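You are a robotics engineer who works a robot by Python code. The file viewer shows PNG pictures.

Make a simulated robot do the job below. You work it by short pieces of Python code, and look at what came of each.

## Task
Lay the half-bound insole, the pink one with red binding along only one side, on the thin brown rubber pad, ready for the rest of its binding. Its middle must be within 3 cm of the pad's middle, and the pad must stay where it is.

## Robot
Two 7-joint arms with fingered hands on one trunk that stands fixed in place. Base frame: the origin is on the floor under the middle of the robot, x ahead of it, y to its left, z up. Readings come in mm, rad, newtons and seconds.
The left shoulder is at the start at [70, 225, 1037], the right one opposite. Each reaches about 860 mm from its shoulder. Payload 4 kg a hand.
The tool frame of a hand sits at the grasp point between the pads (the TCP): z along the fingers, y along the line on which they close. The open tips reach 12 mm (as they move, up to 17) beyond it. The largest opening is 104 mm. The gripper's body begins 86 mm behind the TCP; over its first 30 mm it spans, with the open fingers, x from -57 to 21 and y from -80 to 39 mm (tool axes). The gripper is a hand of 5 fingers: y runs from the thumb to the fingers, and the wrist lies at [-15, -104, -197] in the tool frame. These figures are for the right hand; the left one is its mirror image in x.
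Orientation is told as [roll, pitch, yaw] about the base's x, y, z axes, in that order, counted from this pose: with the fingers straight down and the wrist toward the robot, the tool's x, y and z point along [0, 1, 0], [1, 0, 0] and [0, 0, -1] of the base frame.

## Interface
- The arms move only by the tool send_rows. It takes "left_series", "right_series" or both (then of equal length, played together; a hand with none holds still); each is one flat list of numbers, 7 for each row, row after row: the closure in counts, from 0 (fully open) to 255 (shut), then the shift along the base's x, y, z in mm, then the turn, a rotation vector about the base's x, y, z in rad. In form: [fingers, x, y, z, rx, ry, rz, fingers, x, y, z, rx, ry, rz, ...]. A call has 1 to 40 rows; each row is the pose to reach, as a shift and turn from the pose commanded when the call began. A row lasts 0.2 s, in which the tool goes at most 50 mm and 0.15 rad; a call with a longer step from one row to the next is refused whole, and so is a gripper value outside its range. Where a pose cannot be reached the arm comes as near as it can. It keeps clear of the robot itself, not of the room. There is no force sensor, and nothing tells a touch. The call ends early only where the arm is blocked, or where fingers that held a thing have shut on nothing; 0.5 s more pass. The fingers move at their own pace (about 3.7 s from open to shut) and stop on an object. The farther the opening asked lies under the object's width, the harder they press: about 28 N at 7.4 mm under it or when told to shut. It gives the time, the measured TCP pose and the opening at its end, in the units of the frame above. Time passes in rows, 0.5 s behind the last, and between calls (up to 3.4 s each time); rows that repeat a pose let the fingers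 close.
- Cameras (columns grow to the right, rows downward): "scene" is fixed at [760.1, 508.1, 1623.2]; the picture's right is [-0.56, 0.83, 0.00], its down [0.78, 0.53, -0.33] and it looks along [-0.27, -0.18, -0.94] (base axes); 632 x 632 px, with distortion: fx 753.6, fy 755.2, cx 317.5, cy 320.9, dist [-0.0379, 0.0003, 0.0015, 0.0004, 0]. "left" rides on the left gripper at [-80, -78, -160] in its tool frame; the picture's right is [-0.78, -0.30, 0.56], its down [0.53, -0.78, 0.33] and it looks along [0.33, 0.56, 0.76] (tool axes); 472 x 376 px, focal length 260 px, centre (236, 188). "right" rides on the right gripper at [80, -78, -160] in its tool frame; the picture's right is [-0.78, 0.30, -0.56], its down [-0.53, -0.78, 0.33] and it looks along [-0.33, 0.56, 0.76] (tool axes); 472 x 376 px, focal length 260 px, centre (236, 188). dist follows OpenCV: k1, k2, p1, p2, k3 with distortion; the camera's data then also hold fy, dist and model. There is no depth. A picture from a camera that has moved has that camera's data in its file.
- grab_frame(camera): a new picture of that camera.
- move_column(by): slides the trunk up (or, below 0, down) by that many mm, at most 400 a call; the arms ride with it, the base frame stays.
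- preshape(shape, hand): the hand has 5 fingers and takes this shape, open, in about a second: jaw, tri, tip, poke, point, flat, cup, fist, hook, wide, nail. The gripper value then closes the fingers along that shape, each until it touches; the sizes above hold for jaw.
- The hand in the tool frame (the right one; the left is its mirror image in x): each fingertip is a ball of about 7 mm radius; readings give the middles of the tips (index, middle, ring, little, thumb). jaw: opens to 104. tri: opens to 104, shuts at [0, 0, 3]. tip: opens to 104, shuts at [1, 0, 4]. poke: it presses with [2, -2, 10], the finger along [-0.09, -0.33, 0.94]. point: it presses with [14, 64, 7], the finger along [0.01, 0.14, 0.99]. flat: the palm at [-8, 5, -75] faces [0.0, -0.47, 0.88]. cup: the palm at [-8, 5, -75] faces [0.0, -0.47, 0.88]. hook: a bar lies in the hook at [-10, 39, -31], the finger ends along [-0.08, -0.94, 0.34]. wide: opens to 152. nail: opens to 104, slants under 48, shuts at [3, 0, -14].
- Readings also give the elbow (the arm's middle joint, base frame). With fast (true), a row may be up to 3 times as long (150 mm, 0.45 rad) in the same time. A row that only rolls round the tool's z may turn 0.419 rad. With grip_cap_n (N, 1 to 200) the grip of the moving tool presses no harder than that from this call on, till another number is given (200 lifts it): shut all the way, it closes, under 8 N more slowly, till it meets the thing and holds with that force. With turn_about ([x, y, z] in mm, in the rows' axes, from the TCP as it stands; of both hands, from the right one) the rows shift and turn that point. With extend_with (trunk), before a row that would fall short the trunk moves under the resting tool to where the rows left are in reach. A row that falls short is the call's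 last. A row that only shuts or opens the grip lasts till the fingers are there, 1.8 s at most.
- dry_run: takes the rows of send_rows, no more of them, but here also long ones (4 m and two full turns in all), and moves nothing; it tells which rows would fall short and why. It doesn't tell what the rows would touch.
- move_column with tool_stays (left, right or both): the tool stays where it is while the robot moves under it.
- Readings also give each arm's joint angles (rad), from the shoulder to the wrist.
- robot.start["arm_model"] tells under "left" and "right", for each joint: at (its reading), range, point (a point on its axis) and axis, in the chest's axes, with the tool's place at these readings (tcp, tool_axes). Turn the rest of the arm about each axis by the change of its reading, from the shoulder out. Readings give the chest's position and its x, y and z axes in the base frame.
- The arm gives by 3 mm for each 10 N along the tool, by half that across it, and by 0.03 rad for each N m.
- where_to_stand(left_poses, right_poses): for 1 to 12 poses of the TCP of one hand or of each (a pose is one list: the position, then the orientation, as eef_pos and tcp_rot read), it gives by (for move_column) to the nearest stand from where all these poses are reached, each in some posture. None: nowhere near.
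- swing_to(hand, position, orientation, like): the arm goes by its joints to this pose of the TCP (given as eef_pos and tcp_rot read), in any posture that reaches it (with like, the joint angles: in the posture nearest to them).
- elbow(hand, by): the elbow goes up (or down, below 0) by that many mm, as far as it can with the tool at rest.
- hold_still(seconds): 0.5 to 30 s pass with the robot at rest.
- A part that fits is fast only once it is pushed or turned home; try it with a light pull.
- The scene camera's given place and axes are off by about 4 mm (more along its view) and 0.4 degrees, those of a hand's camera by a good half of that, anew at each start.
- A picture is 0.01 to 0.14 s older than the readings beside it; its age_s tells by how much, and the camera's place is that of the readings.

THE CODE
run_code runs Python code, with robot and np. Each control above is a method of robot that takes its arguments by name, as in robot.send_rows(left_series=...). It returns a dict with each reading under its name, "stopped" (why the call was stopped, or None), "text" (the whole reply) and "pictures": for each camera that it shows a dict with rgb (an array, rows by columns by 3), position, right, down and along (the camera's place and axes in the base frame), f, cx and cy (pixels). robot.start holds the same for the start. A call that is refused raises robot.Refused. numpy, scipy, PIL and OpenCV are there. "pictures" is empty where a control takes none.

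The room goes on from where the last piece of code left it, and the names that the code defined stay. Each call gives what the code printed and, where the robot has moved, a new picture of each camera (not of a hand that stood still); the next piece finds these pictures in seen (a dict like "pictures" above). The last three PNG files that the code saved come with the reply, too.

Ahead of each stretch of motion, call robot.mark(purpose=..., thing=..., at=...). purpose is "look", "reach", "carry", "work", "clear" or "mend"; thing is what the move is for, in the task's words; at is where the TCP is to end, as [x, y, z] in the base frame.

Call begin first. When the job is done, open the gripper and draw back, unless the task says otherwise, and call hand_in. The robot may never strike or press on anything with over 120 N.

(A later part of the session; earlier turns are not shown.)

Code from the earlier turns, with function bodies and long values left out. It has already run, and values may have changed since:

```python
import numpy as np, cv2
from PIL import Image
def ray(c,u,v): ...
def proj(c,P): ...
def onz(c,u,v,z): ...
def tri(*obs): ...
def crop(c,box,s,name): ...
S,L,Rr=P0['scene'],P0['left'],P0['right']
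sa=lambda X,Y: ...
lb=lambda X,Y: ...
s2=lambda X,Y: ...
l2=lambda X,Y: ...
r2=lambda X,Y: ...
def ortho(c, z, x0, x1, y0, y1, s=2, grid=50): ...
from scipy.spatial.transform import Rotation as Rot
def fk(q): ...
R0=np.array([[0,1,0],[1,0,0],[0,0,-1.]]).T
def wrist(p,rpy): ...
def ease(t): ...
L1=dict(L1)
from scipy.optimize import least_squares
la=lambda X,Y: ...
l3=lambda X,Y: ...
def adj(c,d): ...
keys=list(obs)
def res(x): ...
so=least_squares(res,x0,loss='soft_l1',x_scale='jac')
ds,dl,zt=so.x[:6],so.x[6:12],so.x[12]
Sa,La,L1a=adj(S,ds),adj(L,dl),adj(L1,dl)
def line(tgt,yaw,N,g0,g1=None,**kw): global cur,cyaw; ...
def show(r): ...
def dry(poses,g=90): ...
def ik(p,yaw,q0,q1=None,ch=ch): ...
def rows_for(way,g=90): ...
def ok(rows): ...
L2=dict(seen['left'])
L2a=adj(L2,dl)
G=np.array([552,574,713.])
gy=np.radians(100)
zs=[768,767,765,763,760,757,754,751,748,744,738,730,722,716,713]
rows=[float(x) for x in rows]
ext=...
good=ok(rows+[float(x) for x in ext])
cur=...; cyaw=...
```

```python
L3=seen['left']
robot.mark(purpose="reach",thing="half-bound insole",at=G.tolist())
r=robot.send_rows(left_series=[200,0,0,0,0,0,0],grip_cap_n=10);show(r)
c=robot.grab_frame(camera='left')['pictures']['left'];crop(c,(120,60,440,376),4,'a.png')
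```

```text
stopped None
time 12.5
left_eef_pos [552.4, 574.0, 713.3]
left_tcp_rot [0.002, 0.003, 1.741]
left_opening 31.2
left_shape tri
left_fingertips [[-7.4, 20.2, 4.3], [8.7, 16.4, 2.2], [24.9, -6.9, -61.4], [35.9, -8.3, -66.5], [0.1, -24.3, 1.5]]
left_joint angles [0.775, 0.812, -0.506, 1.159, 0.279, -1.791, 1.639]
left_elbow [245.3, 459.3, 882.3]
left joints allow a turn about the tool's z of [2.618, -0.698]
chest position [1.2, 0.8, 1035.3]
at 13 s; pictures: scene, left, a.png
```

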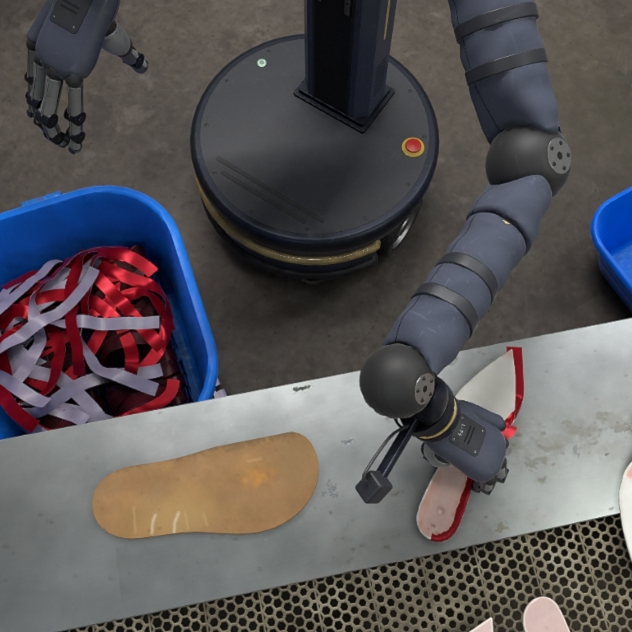

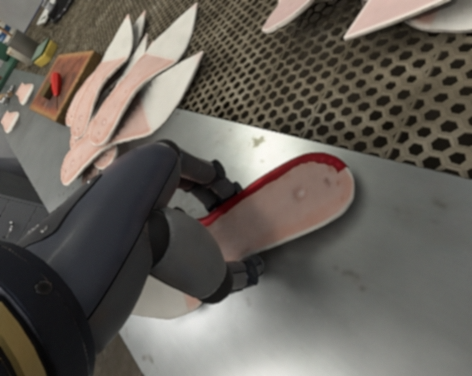

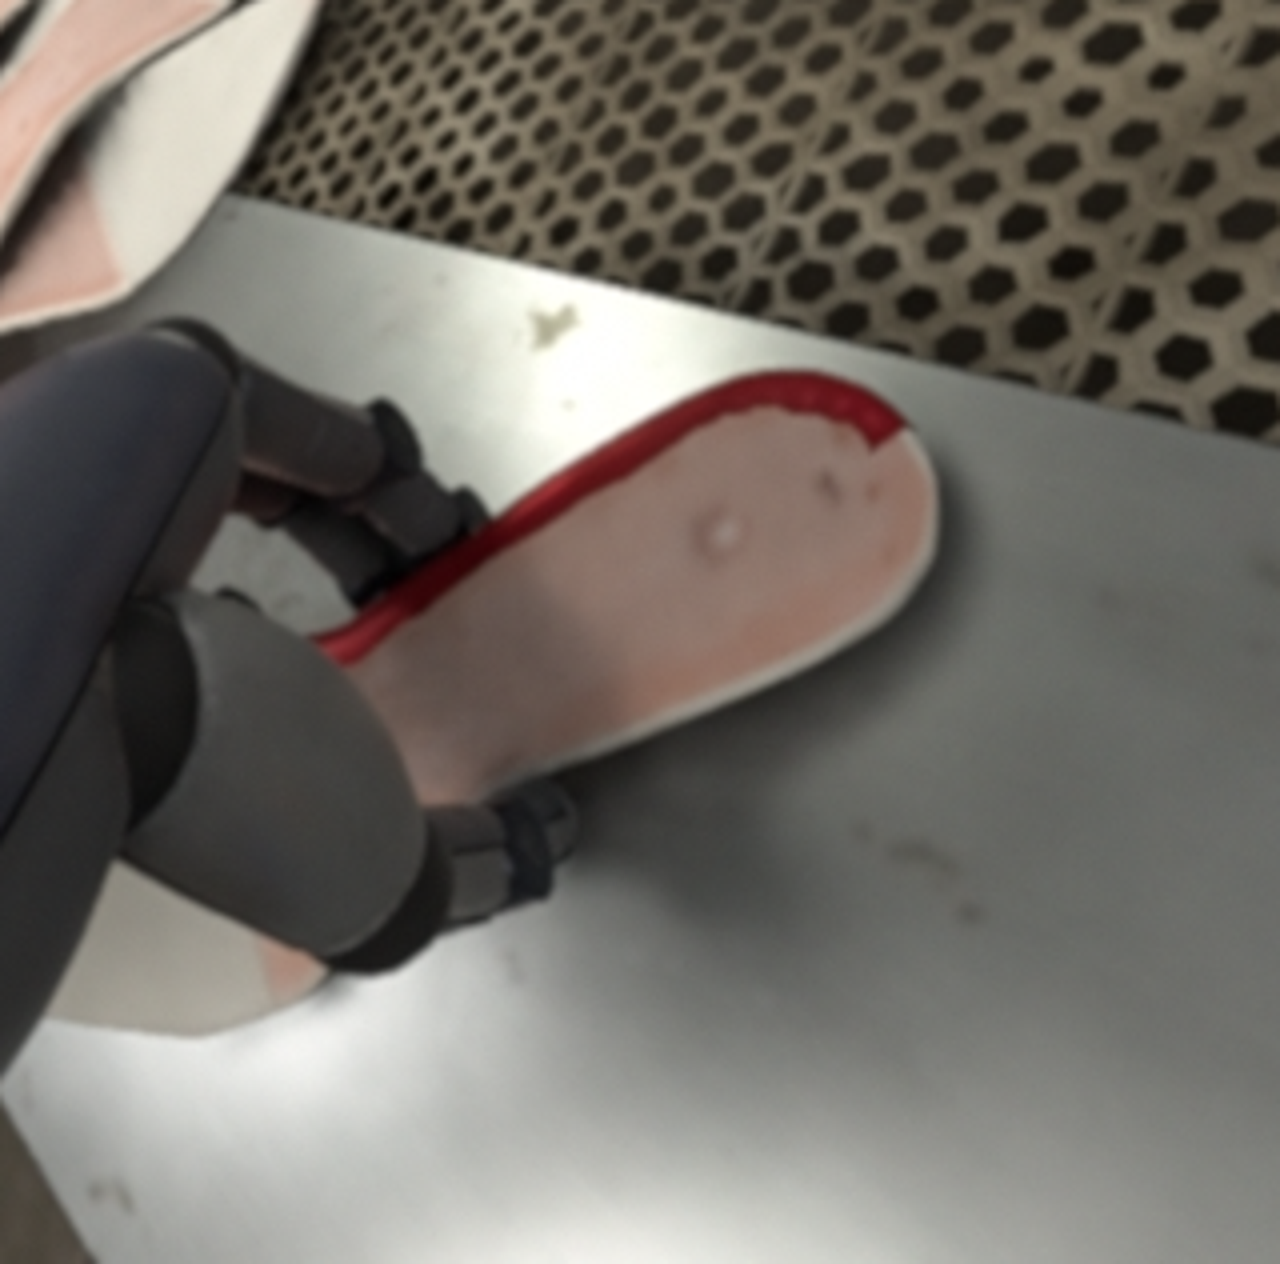

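```python
def avg(cam,n=4):
    cs=[robot.grab_frame(camera=cam)['pictures'][cam] for _ in range(n)]
    o=dict(cs[-1]);o['rgb']=np.mean([np.asarray(c['rgb']).astype(float) for c in cs],0);return o
S4=avg('scene');L4=avg('left')
crop(S4,(390,330,560,560),5,'a.png');crop(L4,(120,60,440,376),4,'b.png')
```

```text
at 13 s; pictures: a.png, b.png
```

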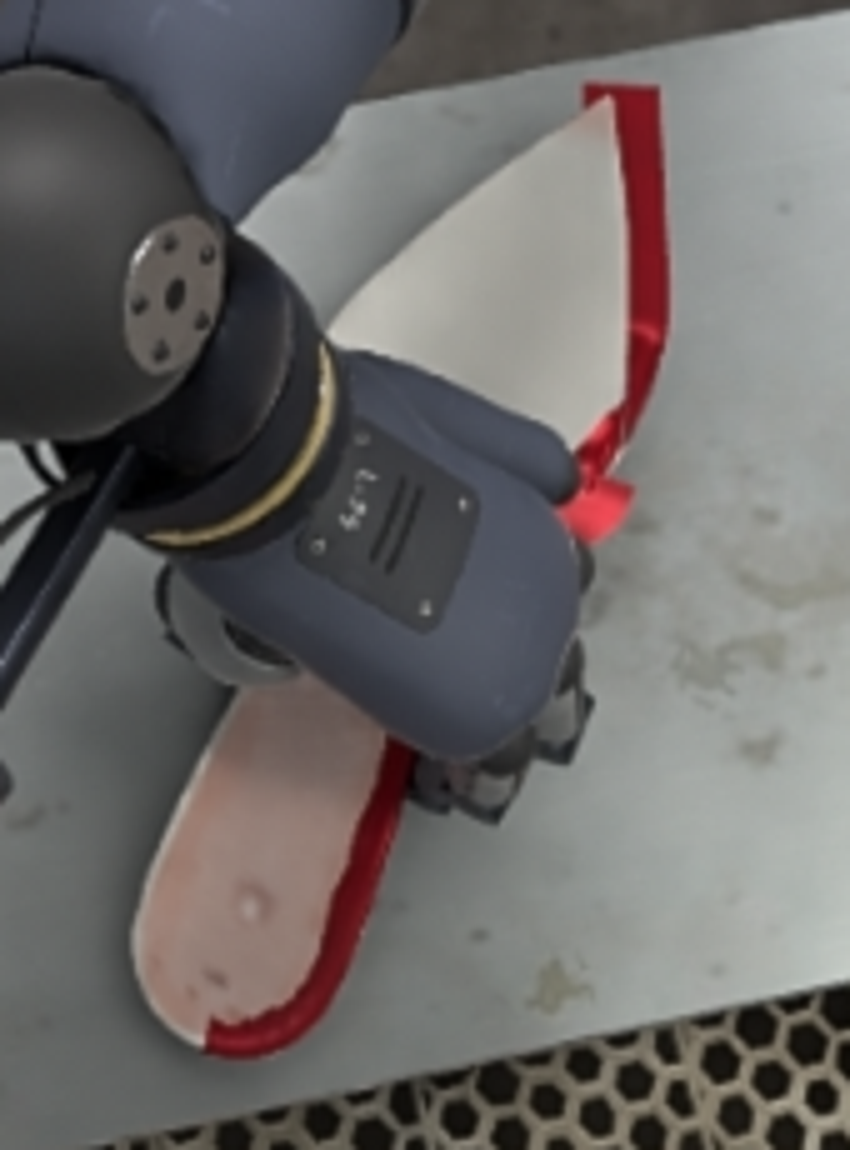

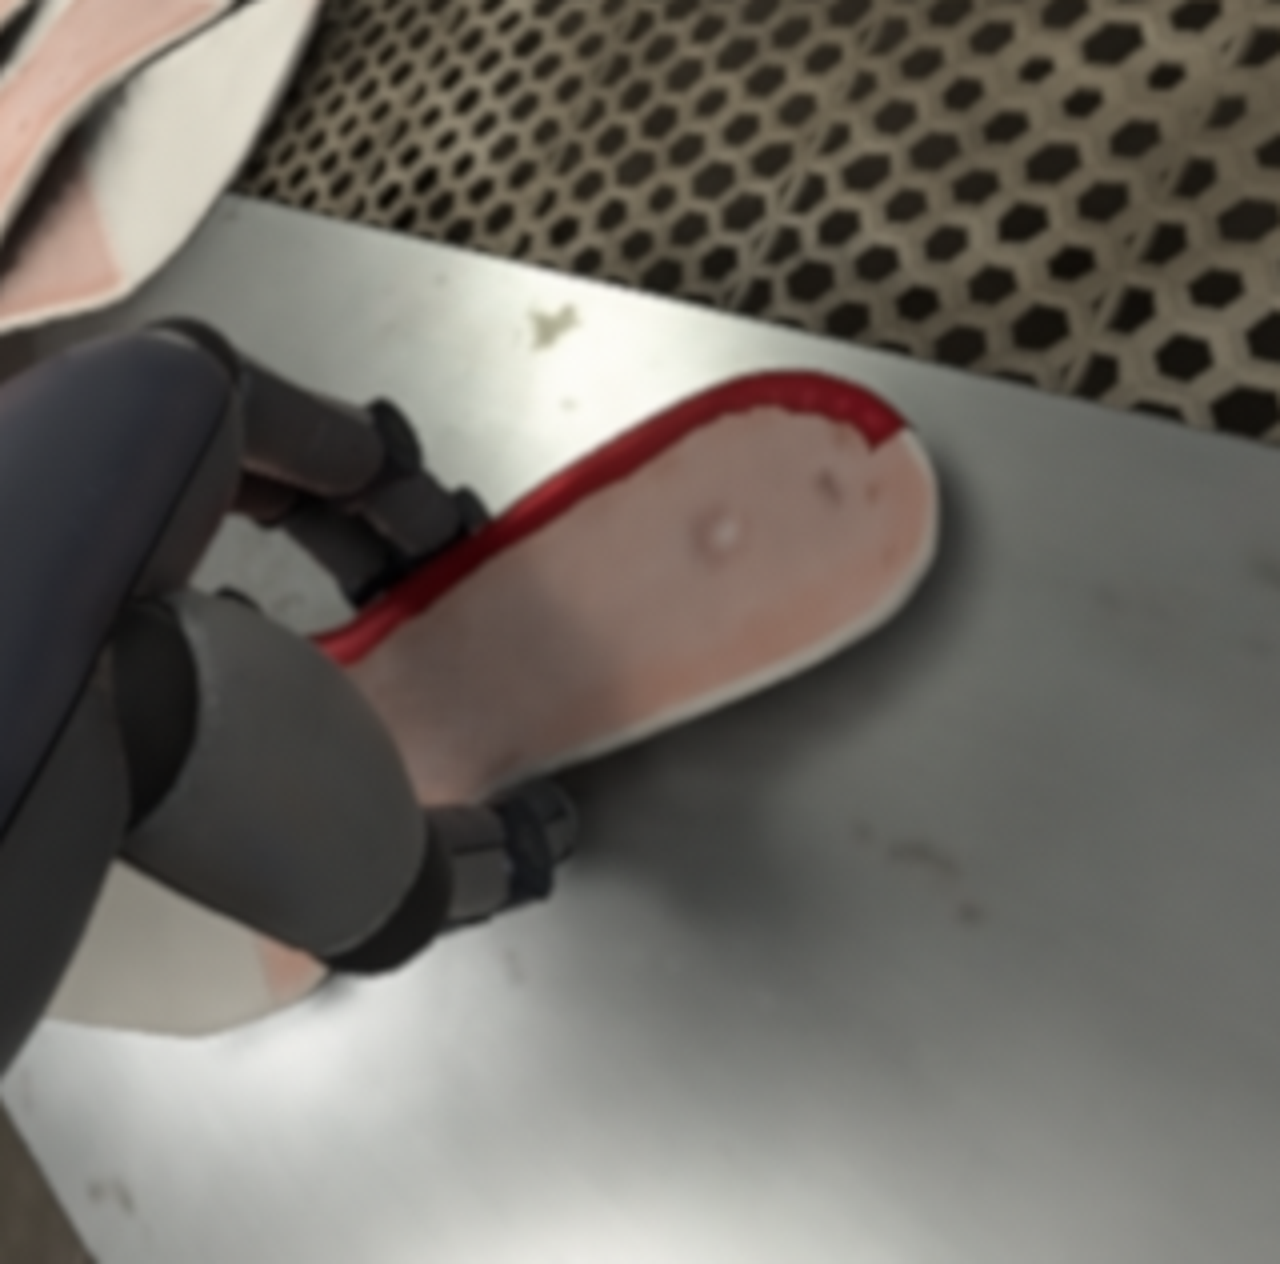

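```python
S_=lambda c:(lambda X,Y:(adj(c,ds),390+X/5,330+Y/5))
L_=lambda c,x0,y0,s:(lambda X,Y:(adj(c,dl),x0+X/s,y0+Y/s))
s0=S_(S);f0=L_(L,200,150,7);f1=L_(L1,140,130,5);f2=L_(L2,220,10,4);f3=L_(L3,120,60,4)
mo={'toe':(s0(582,101),f0(632,980),f2(275,1093)),
'seam free':(s0(285,385),f0(548,510),f1(435,920),f2(640,722),f3(290,1020)),
'seam red':(s0(515,487),f0(366,660),f2(360,667)),
'dimple':(s0(238,907),f1(901,457),f2(634,195),f3(749,549)),
'heel tape':(s0(195,1022),f1(1048,386),f2(668,114),f3(897,472)),
'heel spot':(s0(200,980),f1(1005,415),f2(667,138),f3(852,505)),
'heel end':(s0(188,1052),f1(1080,362),f3(932,447)),
'notch':(s0(398,655),f1(541,572),f2(470,465),f3(398,680)),
'spot2':(s0(250,678),f1(688,668),f2(645,372),f3(530,772)),
'bump2':(s0(598,497),f0(312,715),f2(282,668))}
model={}
for k,o in mo.items():
    model[k],e=tri(*o);print(k,model[k].round(1),e)
def fitpose(ob,x0=np.zeros(6),c0=np.array([552,574,711.])):
    def f(x):
        Rm=Rot.from_rotvec(x[3:]).as_matrix()
        return np.concatenate([proj(c,Rm@(model[k]-c0)+c0+x[:3])[0]-[u,v] for k,(c,u,v) in ob])
    s=least_squares(f,x0,x_scale='jac');Rm=Rot.from_rotvec(s.x[3:])
    print('shift',s.x[:3].round(1),'rpy',Rm.as_euler('xyz',degrees=True).round(1),'rms',np.sqrt(np.mean(s.fun**2)).round(2))
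    return lambda p:Rm.apply(np.array(p)-c0)+c0+s.x[:3]
s4=S_(S4);f4=L_(L4,120,60,4)
T4=fitpose([('toe',s4(610,96)),('dimple',s4(251,905)),('heel tape',s4(211,1018)),('heel spot',s4(215,977)),('heel end',s4(205,1051)),('bump2',s4(634,487)),
('seam free',f4(273,1003)),('dimple',f4(721,533)),('heel tape',f4(872,452)),('heel spot',f4(828,487)),('heel end',f4(907,427)),('notch',f4(365,655)),('spot2',f4(505,765))])
for k in model:print(k,T4(model[k]).round(1))
Rt=Rot.from_euler('xyz',r['left_tcp_rot']).as_matrix()@R0
for p in ([556,553.5,711],[548,595,711]):print('edge in tool',((T4(p)-r['left_eef_pos'])@Rt).round(1))
```

```text
toe [387.6 552.6 711.6] [0.2, 0.4, 0.4]
seam free [490.6 527.9 704.5] [0.5, 1.3, 1.0, 0.7, 0.8]
seam red [480.8 588.  703.5] [0.2, 0.5, 0.7]
dimple [607.  582.4 709.8] [0.1, 0.7, 0.0, 0.7]
heel tape [633.8 587.7 704.5] [0.7, 0.7, 0.2, 1.5]
heel spot [625.5 584.1 706.7] [0.5, 1.0, 0.3, 1.4]
heel end [640.  590.6 701.4] [0.9, 0.6, 1.4]
notch [533.  584.2 711.5] [1.9, 0.4, 0.8, 0.9]
spot2 [560.  557.  714.8] [0.3, 0.6, 0.4, 0.7]
bump2 [473.1 605.2 707.2] [0.8, 1.3, 1.2]
shift [-3.   2.8  5.6] rpy [ 8.9  1.4 -1. ] rms 0.83
toe [384.2 558.3 717.8]
seam free [486.6 533.3 704.5]
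seam red [478. 593. 713.]
dimple [604.2 584.4 715.5]
heel tape [631.  590.  710.4]
heel spot [622.6 586.2 712.2]
heel end [637.2 593.2 707.6]
notch [530.3 587.1 719.1]
spot2 [556.7 559.3 717.5]
bump2 [470.7 609.5 719.5]
edge in tool [  2.8 -17.3   0. ]
edge in tool [ 2.9 24.4 -6.7]
at 13 s; pictures: none, as the robot has not moved
```

```python
robot.mark(purpose="carry",thing="half-bound insole",at=[552,574,743])
r=line([552,574,743],cyaw,4,200)
S5=avg('scene');L5=avg('left')
crop(S5,(390,330,560,560),5,'a.png');crop(L5,(120,60,440,376),4,'b.png')
```

```text
stopped None
time 14.1
left_eef_pos [551.8, 573.7, 743.8]
left_tcp_rot [0.002, 0.003, 1.741]
left_opening 24.7
left_shape tri
left_fingertips [[-8.6, 13.0, 1.7], [8.1, 13.0, 1.6], [24.6, -4.7, -64.4], [36.5, -6.4, -69.4], [-0.1, -15.7, 1.1]]
left_joint angles [0.808, 0.831, -0.494, 1.203, 0.284, -1.855, 1.609]
left_elbow [250.2, 461.0, 884.9]
left joints allow a turn about the tool's z of [2.793, -0.873]
chest position [1.2, 0.7, 1035.3]
at 15 s; pictures: scene, left, a.png, b.png
```

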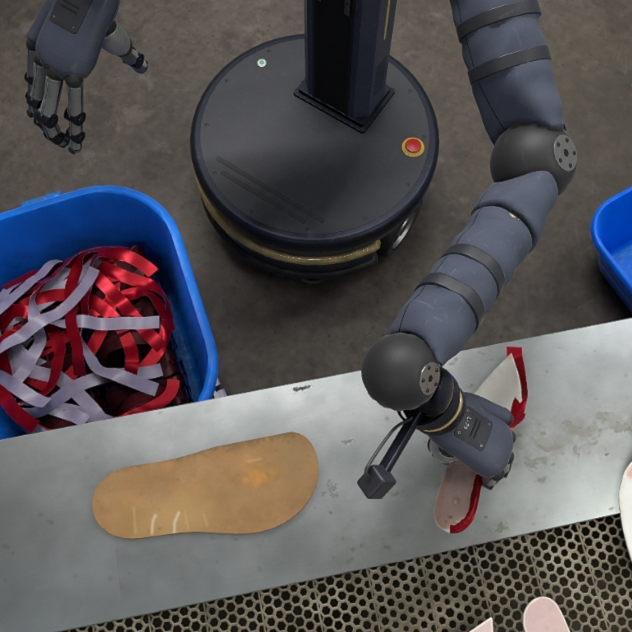

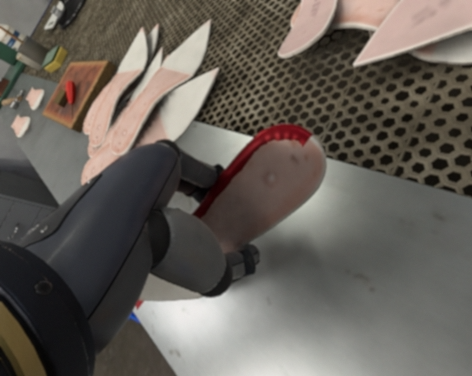

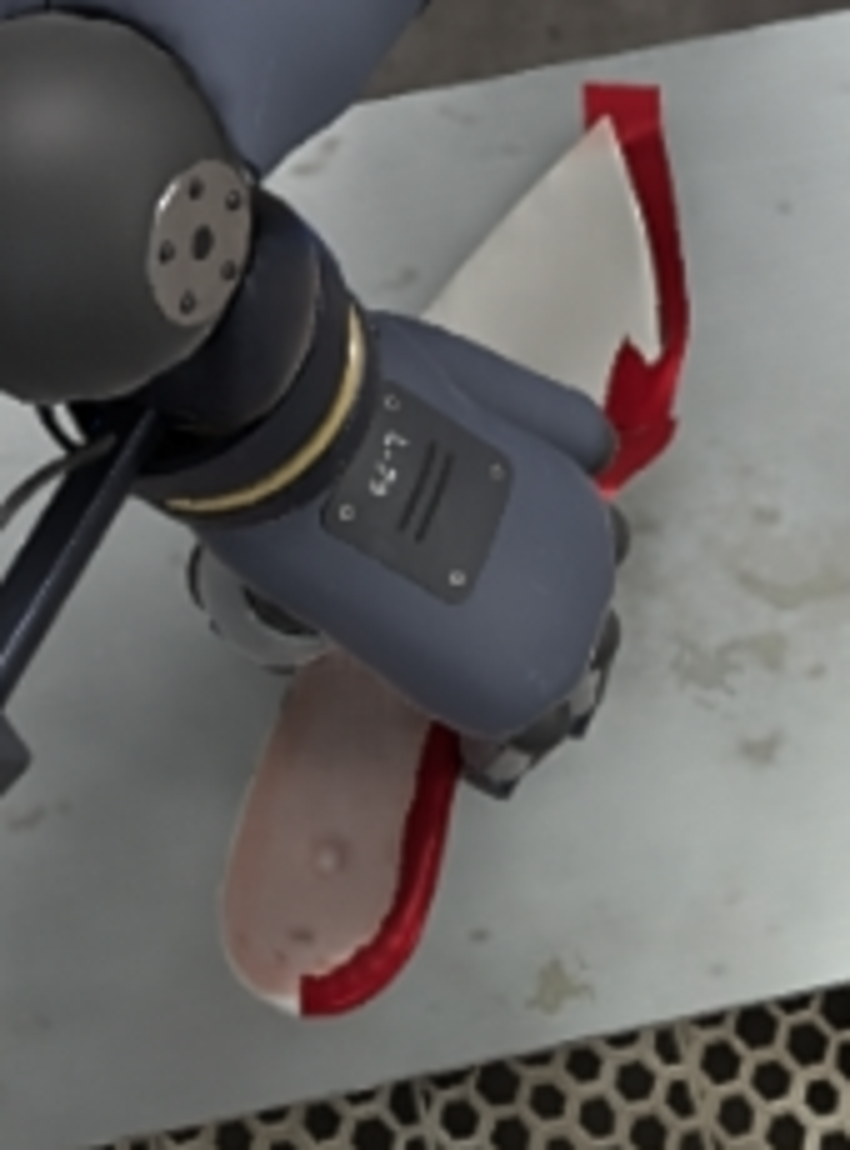

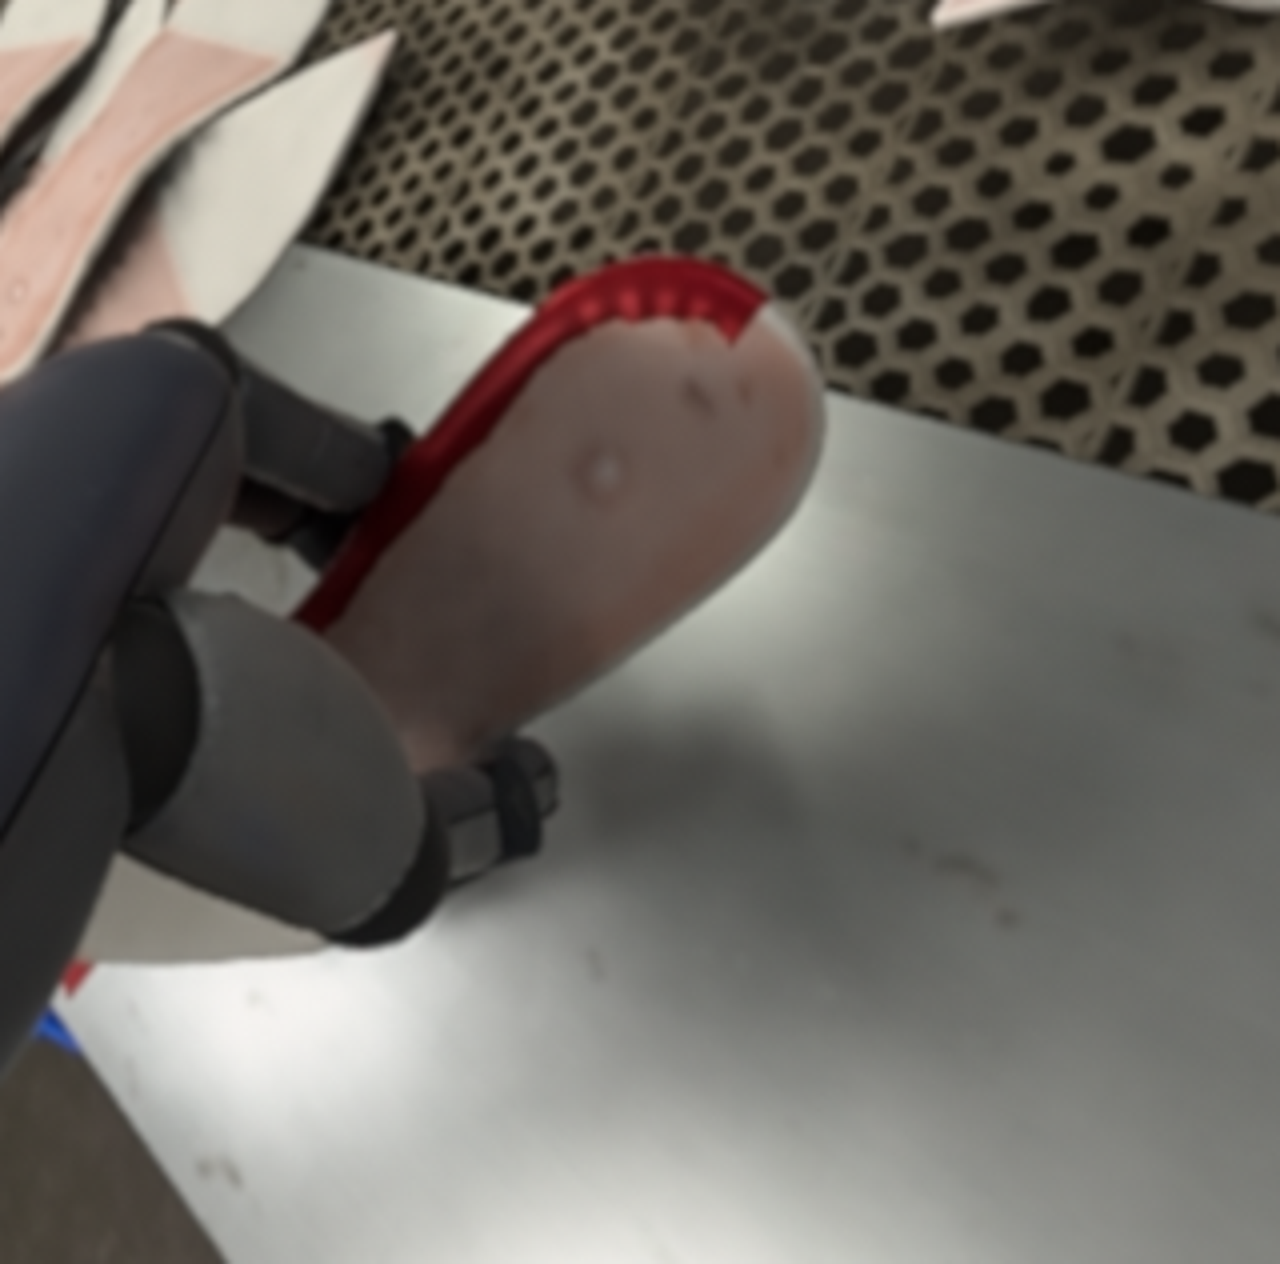

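```python
s5=S_(S5);f5=L_(L5,120,60,4)
T5=fitpose([('toe',s5(607,117)),('dimple',s5(329,855)),('heel tape',s5(301,977)),('heel spot',s5(301,935)),('heel end',s5(300,1015)),('bump2',s5(678,418)),
('dimple',f5(602,470)),('heel tape',f5(733,344)),('heel spot',f5(698,396)),('heel end',f5(770,298))])
for k in model:print(k,T5(model[k]).round(1))
Rt=Rot.from_euler('xyz',r['left_tcp_rot']).as_matrix()@R0
for p in ([556,553.5,711],[548,595,711]):print('edge in tool',((T5(p)-r['left_eef_pos'])@Rt).round(1))
edge=np.array([[387.6,552.6,710],[410,540,706],[440,529,703],[470,523,701],[490,525,701],[520,540,706],[556,553.5,709],[600,558,704],[630,565,701],[641,585,700],[615,608,702],[548,595,709],[481,592,701],[445,589,702],[415,573,705]])
print(T5(edge).round(1))
c=robot.grab_frame(camera='left');print({k:v for k,v in c.items() if k in('time','left_opening','left_fingertips')})
```

```text
shift [-8.   6.1 47.2] rpy [ 36.3 -12.4   0.6] rms 0.69
toe [386.2 560.8 711.1]
seam free [491.4 546.3 713.2]
seam red [473.8 595.  745.1]
dimple [596.8 588.2 773.9]
heel tape [623.2 595.9 778.5]
heel spot [615.1 591.5 776.4]
heel end [629.3 600.2 779.1]
notch [524.  587.8 760.4]
spot2 [553.5 564.3 753. ]
bump2 [463.3 606.6 756.3]
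edge in tool [ 2.8 -9.7 -3.3]
edge in tool [ 10.4  25.3 -25.7]
[[386.5 561.7 709.8]
 [410.8 554.2 704.2]
 [442.1 547.5 701.9]
 [472.5 544.2 703.2]
 [491.8 546.  708.7]
 [518.2 555.4 727.7]
 [551.1 564.9 745.6]
 [594.2 571.9 753.7]
 [623.1 579.7 761.8]
 [631.3 596.5 774.9]
 [602.4 613.5 784.3]
 [537.6 598.1 767.9]
 [473.9 599.8 745.5]
 [439.  596.4 736.9]
 [411.3 581.4 723.5]]
{}
at 15 s; pictures: none, as the robot has not moved
```

```python
views=[adj(S,ds)]+[adj(c,dl) for c in (L,L1,L2,L3)]
def cross(p,lev,up):
    i=np.where((p[:-1]<lev)&(p[1:]>=lev) if up else (p[:-1]>=lev)&(p[1:]<lev))[0]
    return [k+(lev-p[k])/(p[k+1]-p[k]) for k in i]
for x in (544,553,562,575):
  for z in (709,712,715,718):
    o=[];inn=[];fr=[]
    for c in views:
        im=ortho(c,z,x-2,x+2,545,612,4,0).astype(float).mean(0)
        ys=612-(np.arange(len(im))+.5)/4
        red=im[:,0]-im[:,1];k=np.argmax(red[:130])
        a=cross(red[:k+1],(red[k]+red[:8].mean())/2,True)
        g=im[:,1];b=cross(g[k:],(g[k]+g[k+36])/2,True)
        o.append(612-(a[-1]+.5)/4);inn.append(612-(k+b[0]+.5)/4)
        rr=im[:,0];k2=190+np.argmax(im[190:,2]);d=cross(rr[k2:],(rr[k2]+rr[-6:].mean())/2,False)
        fr.append(612-(k2+d[0]+.5)/4 if d else np.nan)
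    print(x,z,'out',np.round(o,1),'in',np.round(inn,1),'free',np.round(fr,1))
print(tri(s0(368,640),f1(562,602),f2(502,503)),tri(s0(347,548),f2(545,545),f3(400,745)))
print(tri(s0(279,600),f1(597,718),f2(617,462),f3(445,820)))
```

```text
544 709 out [594.5 596.1 595.6 595.7 596.2] in [587.5 588.5 589.6 588.8 590.2] free [549.7 548.9 549.7 549.8 550.5]
544 712 out [594.  595.1 594.1 594.3 594.1] in [587.  587.6 588.1 587.7 588.4] free [549.3 548.4 548.9 549.1 549.4]
544 715 out [593.6 593.9 592.5 592.9 592. ] in [586.5 586.6 586.5 586.7 586.2] free [549.  547.9 548.3 548.3 548.2]
544 718 out [593.2 592.8 591.  591.5 589.8] in [586.  585.8 584.9 585.5 583.8] free [548.7 547.5 548.1 547.6 547.2]
553 709 out [596.3 598.  597.3 597.4 598.4] in [588.7 591.  591.4 590.9 592.4] free [551.9 551.2 552.1 552.1 553.5]
553 712 out [595.9 596.8 595.9 595.9 596.4] in [588.2 589.8 589.8 589.5 590.4] free [551.5 550.5 551.2 551.4 552.1]
553 715 out [595.5 595.6 594.4 594.5 594.5] in [587.7 588.6 588.3 588.3 588.4] free [551.2 549.9 550.3 550.7 550.7]
553 718 out [595.  594.6 593.  593.1 592.5] in [587.3 587.6 586.8 587.1 586.3] free [550.9 549.3 549.4 549.8 549.3]
562 709 out [598.6 599.7 599.5 599.2 601. ] in [591.4 592.7 593.6 593.3 594.7] free [553.6 553.7 553.7 554.2 554.9]
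562 712 out [598.1 598.5 597.9 598.  599. ] in [591.  591.6 592.1 592.1 592.7] free [553.4 553.  552.9 553.3 553.8]
562 715 out [597.6 597.6 596.4 596.7 596.9] in [590.6 590.7 590.7 590.8 590.8] free [553.1 552.  552.1 552.3 552.7]
562 718 out [597.2 596.6 594.9 595.4 594.7] in [590.2 589.9 589.3 589.6 588.9] free [552.9 551.  551.3 551.3 551.6]
575 709 out [602.2 603.2 602.8 602.8 603. ] in [594.1 596.  595.9 596.3 596.2] free [554.7 555.  554.8 555.4 555.6]
575 712 out [601.8 602.1 601.3 601.5 601.1] in [593.7 595.  594.6 594.7 594.5] free [554.5 553.9 554.1 554.3 554.7]
575 715 out [601.3 601.  599.8 600.1 599.2] in [593.4 593.9 593.3 593.2 592.8] free [554.3 552.9 553.4 553.1 553.9]
575 718 out [600.8 599.9 598.3 598.7 597.2] in [593.  592.8 592.  591.8 591.2] free [554.1 552.  552.7 552.  552.9]
(array([531.17822823, 578.65092008, 700.04633779]), [2.5, 2.2, 1.0]) (array([521.47860381, 565.97214534, 703.84937191]), [6.4, 3.1, 8.8])
(array([539.51773269, 553.5937511 , 713.2225349 ]), [0.6, 0.1, 0.3, 0.4])
at 15 s; pictures: none, as the robot has not moved
```

```python
tcp=np.array(r['left_eef_pos'])
def onx(ob,x):
    o,d=ray(*ob);o=(o-tcp)@Rt;d=d@Rt
    return (o+d*(x-o[0])/d[0]).round(1)
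print('MCP',onx(f5(200,385),-9),'PIP',onx(f5(375,468),-9),'prox underside end',onx(f5(350,512),-9),'edge at index',onx(f5(380,495),-9))
print('middle PIP',onx(f5(330,535),9),'edge',onx(f5(325,570),9))
for p in ([540,593.5,712],[548,595,712],[557,597,712],[566,599,712],[575,601.5,712]):print(p,((T5(p)-tcp)@Rt).round(1))
b=dict(L5);b['rgb']=255*(np.clip(L5['rgb']/160,0,1))**.6
crop(b,(150,120,300,310),6,'a.png')
b=dict(S5);b['rgb']=255*(np.clip(S5['rgb']/200,0,1))**.7
crop(b,(430,430,540,540),8,'b.png')
```

```text
MCP [ -9.  31. -72.] PIP [ -9.   35.8 -28.7] prox underside end [ -9.   20.1 -41.5] edge at index [ -9.   28.9 -30. ]
middle PIP [  9.   35.4 -21. ] edge [  9.   25.4 -25.8]
[540, 593.5, 712] [ 18.4  24.8 -23.9]
[548, 595, 712] [ 10.7  24.7 -26.5]
[557, 597, 712] [  2.   25.  -29.6]
[566, 599, 712] [ -6.7  25.2 -32.7]
[575, 601.5, 712] [-15.3  25.8 -36.1]
at 15 s; pictures: a.png, b.png
```

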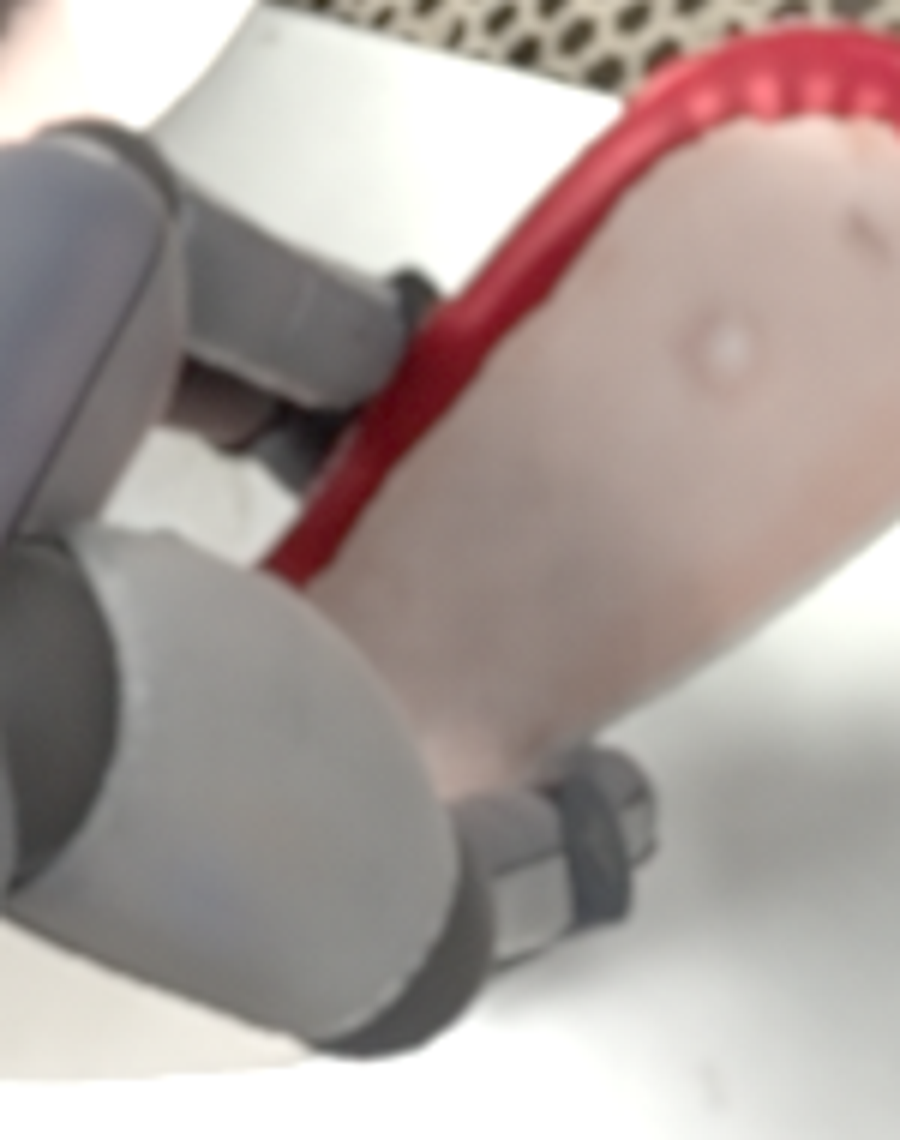

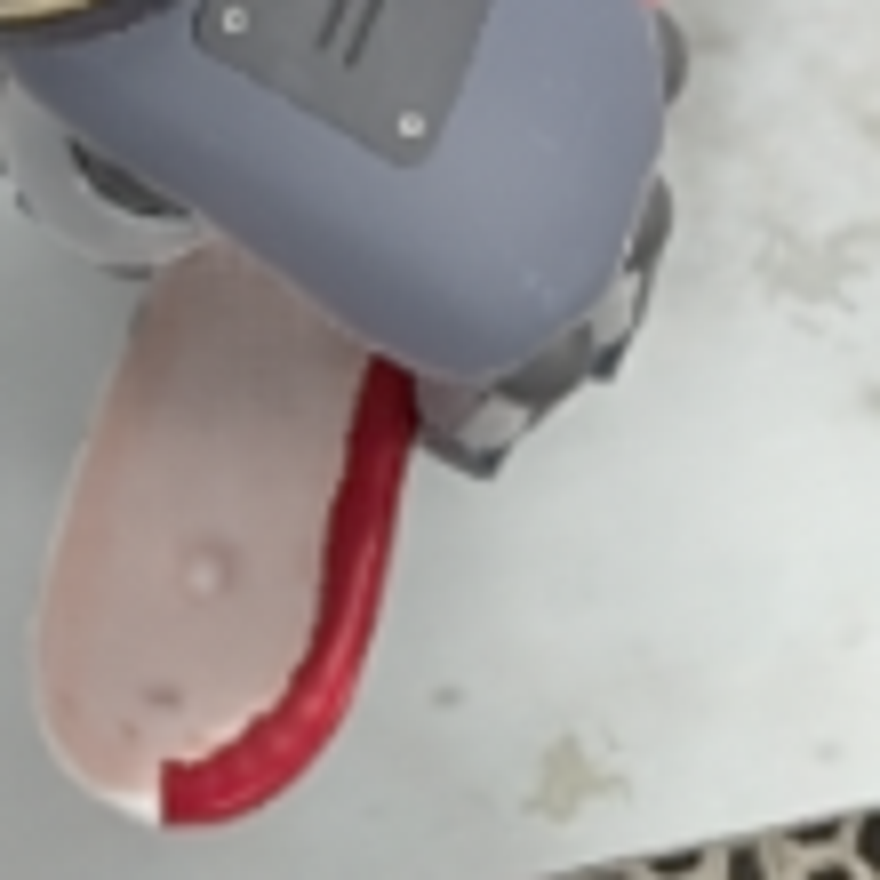

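```python
robot.mark(purpose="carry",thing="half-bound insole",at=[557,569,768])
r=line([557,569,768],cyaw,4,210)
S6=avg('scene');L6=avg('left')
crop(S6,(390,330,560,560),5,'a.png');crop(L6,(120,60,440,376),4,'b.png')
```

```text
stopped None
time 15.9
left_eef_pos [557.5, 567.7, 767.9]
left_tcp_rot [0.002, 0.003, 1.741]
left_opening 19.0
left_shape tri
left_fingertips [[-8.2, 12.0, 3.6], [8.9, 11.2, 2.0], [25.7, -3.6, -66.1], [36.8, -5.1, -71.0], [0.2, -18.2, 2.7]]
left_joint angles [0.86, 0.824, -0.497, 1.21, 0.274, -1.906, 1.587]
left_elbow [256.6, 460.2, 899.5]
left joints allow a turn about the tool's z of [2.793, -0.873]
chest position [1.2, 0.7, 1035.3]
at 22 s; pictures: scene, left, a.png, b.png
```

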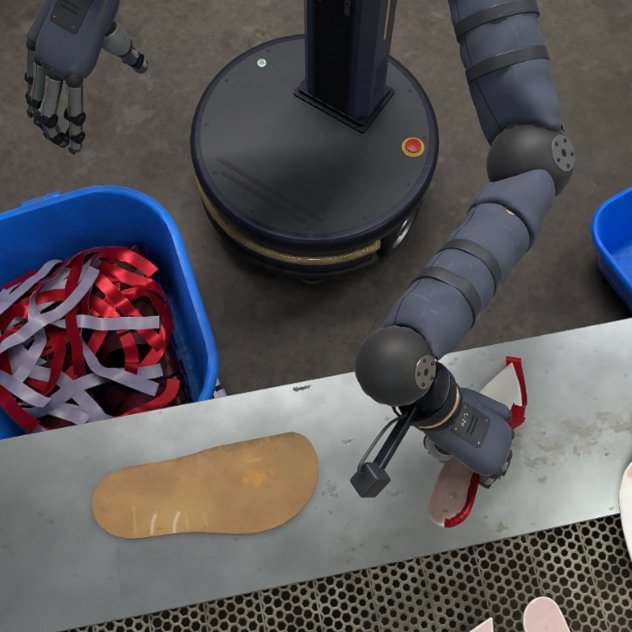

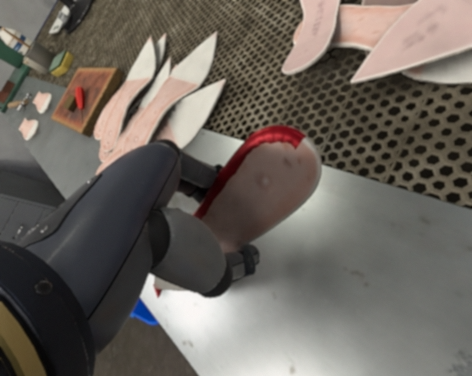

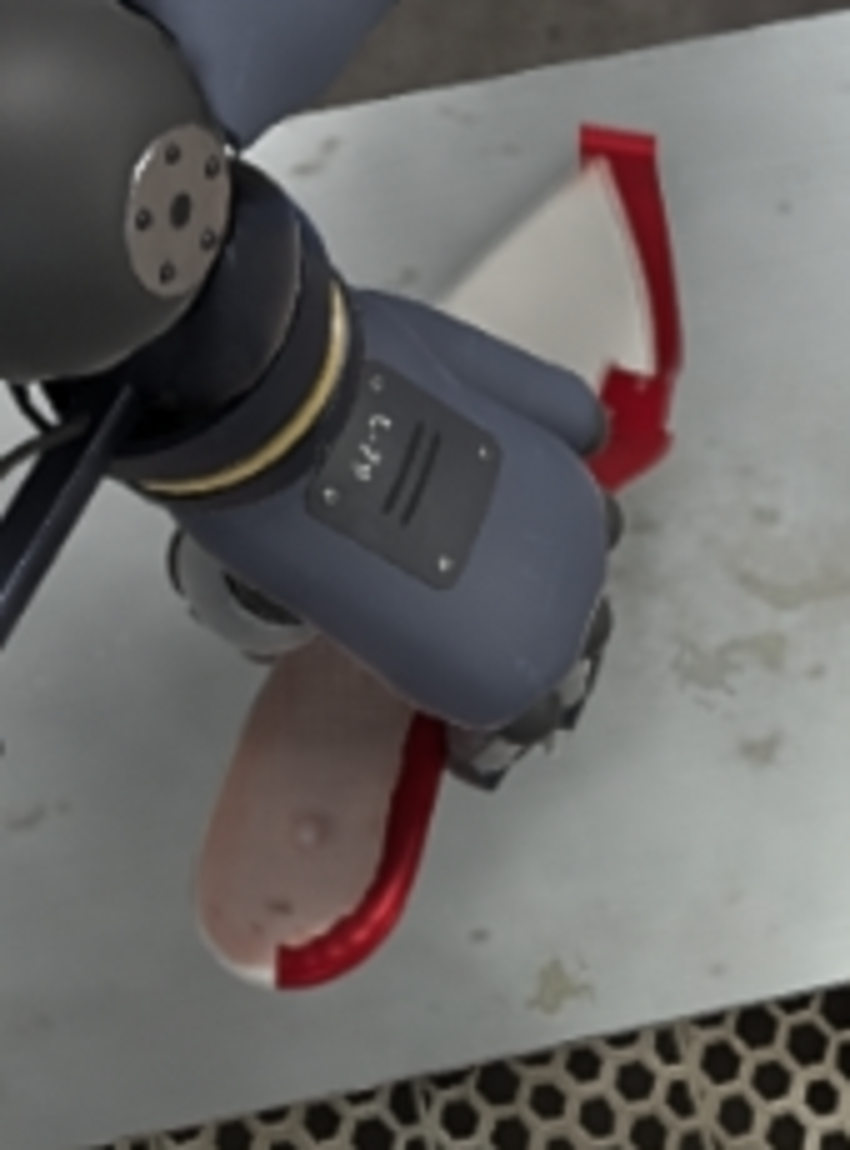

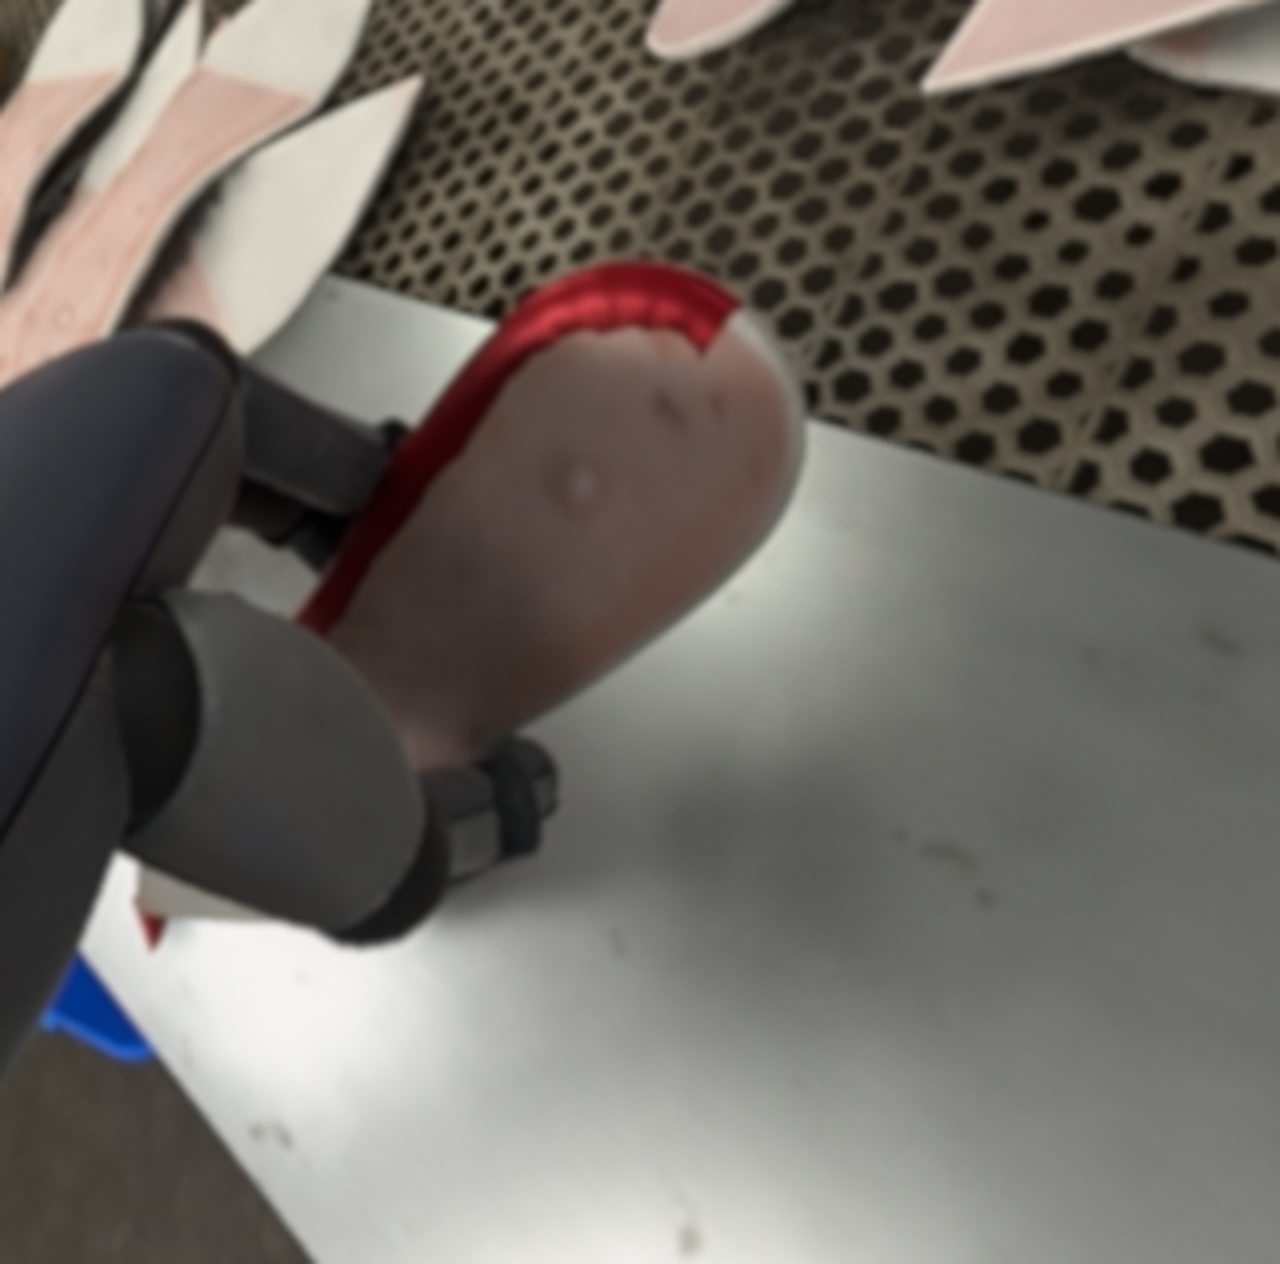

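```python
s6=S_(S6);f6=L_(L6,120,60,4)
T6=fitpose([('toe',s6(596,162)),('dimple',s6(311,832)),('heel tape',s6(279,947)),('heel spot',s6(279,906)),('heel end',s6(276,988)),('bump2',s6(670,435)),
('dimple',f6(579,483)),('heel tape',f6(703,355)),('heel spot',f6(669,407)),('heel end',f6(742,303)),('toe',f6(136,900))])
print(T6(edge).round(1))
tcp=np.array(r['left_eef_pos'])
for p in ([556,553.5,711],[548,595,712],[566,599,712]):print(p,((T6(p)-tcp)@Rt).round(1))
```

```text
shift [-2.6  1.1 70.1] rpy [ 39.2 -20.   -3.5] rms 1.22
[[399.2 568.4 711.5]
 [423.5 559.7 708.7]
 [454.4 551.1 710.3]
 [484.1 545.9 715.5]
 [502.6 546.3 723.5]
 [526.7 553.3 746.4]
 [557.2 560.  768.9]
 [599.3 564.1 783. ]
 [627.1 569.7 795.2]
 [634.4 585.4 810.1]
 [605.5 603.8 816.3]
 [542.8 593.1 790.8]
 [482.9 599.5 760.3]
 [449.3 598.6 746.9]
 [422.9 585.9 729.3]]
[556, 553.5, 711] [ 2.4 -8.7 -2.4]
[548, 595, 712] [ 11.5  25.8 -25.1]
[566, 599, 712] [ -4.8  25.1 -33.7]
at 22 s; pictures: none, as the robot has not moved
```

```python
Lprev=seen.get('left') if 'left' in seen else None
c=robot.grab_frame(camera='left');print(c['text'][:200]);L7=c['pictures']['left']
def g_(c): return cv2.cvtColor(np.asarray(c['rgb']).astype(np.uint8),cv2.COLOR_RGB2GRAY)
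pp=np.array([[[296,148]],[[265,181]],[[287,162]],[[305,136]]],np.float32)
for n,c_ in (('L5',L5),('prev',Lprev),('now',L7)):
    if c_ is None: continue
    q,_,_=cv2.calcOpticalFlowPyrLK(g_(L6),g_(c_),pp,None,winSize=(11,11),maxLevel=1);print(n,(q-pp)[:,0].round(2).tolist())
ims=[np.asarray(Image.fromarray(np.asarray(c_['rgb']).astype(np.uint8)).crop((130,110,340,320)).resize((630,630),Image.BICUBIC)) for c_ in (L6,Lprev,L7) if c_ is not None]
Image.fromarray(np.hstack(ims)).save('a.png')
```

```text
taken
L5 [[7.809999942779541, -2.640000104904175], [-4.730000019073486, 18.18000030517578], [-15.25, 8.149999618530273], [6.900000095367432, -1.7599999904632568]]
prev [[0.09000000357627869, 0.009999999776482582], [-0.2199999988079071, -0.05999999865889549], [0.23999999463558197, 0.4699999988079071], [0.10000000149011612, 0.05000000074505806]]
now [[0.09000000357627869, -0.029999999329447746], [-0.36000001430511475, -0.09000000357627869], [0.2199999988079071, 0.5600000023841858], [0.10999999940395355, 0.019999999552965164]]
at 22 s; pictures: a.png
```

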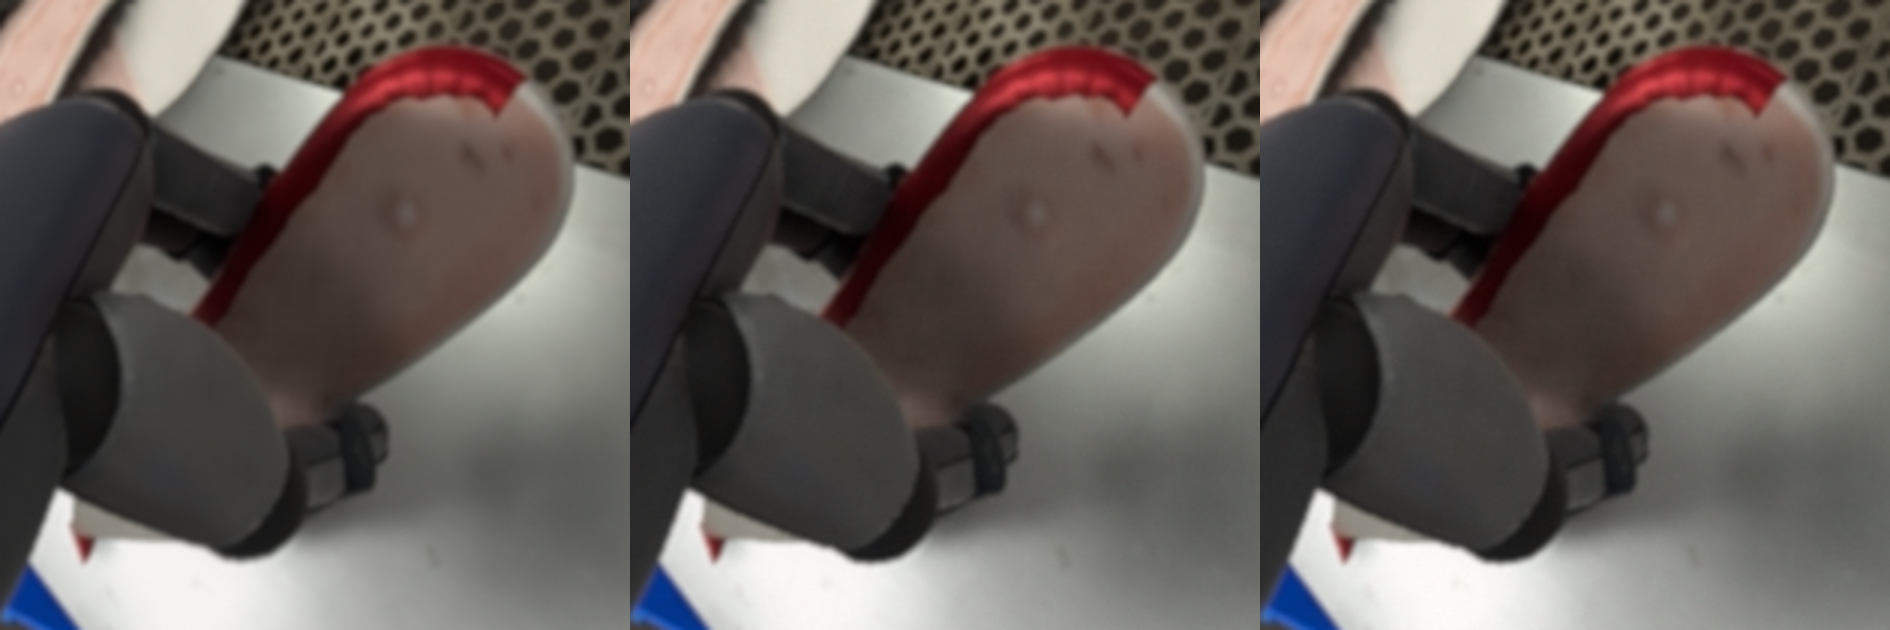

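```python
S7=avg('scene');L7=avg('left')
crop(S7,(390,330,560,560),5,'a.png');crop(L7,(120,60,440,376),4,'b.png');crop(L7,(135,260,215,320),12,'c.png')
```

```text
at 22 s; pictures: a.png, b.png, c.png
```

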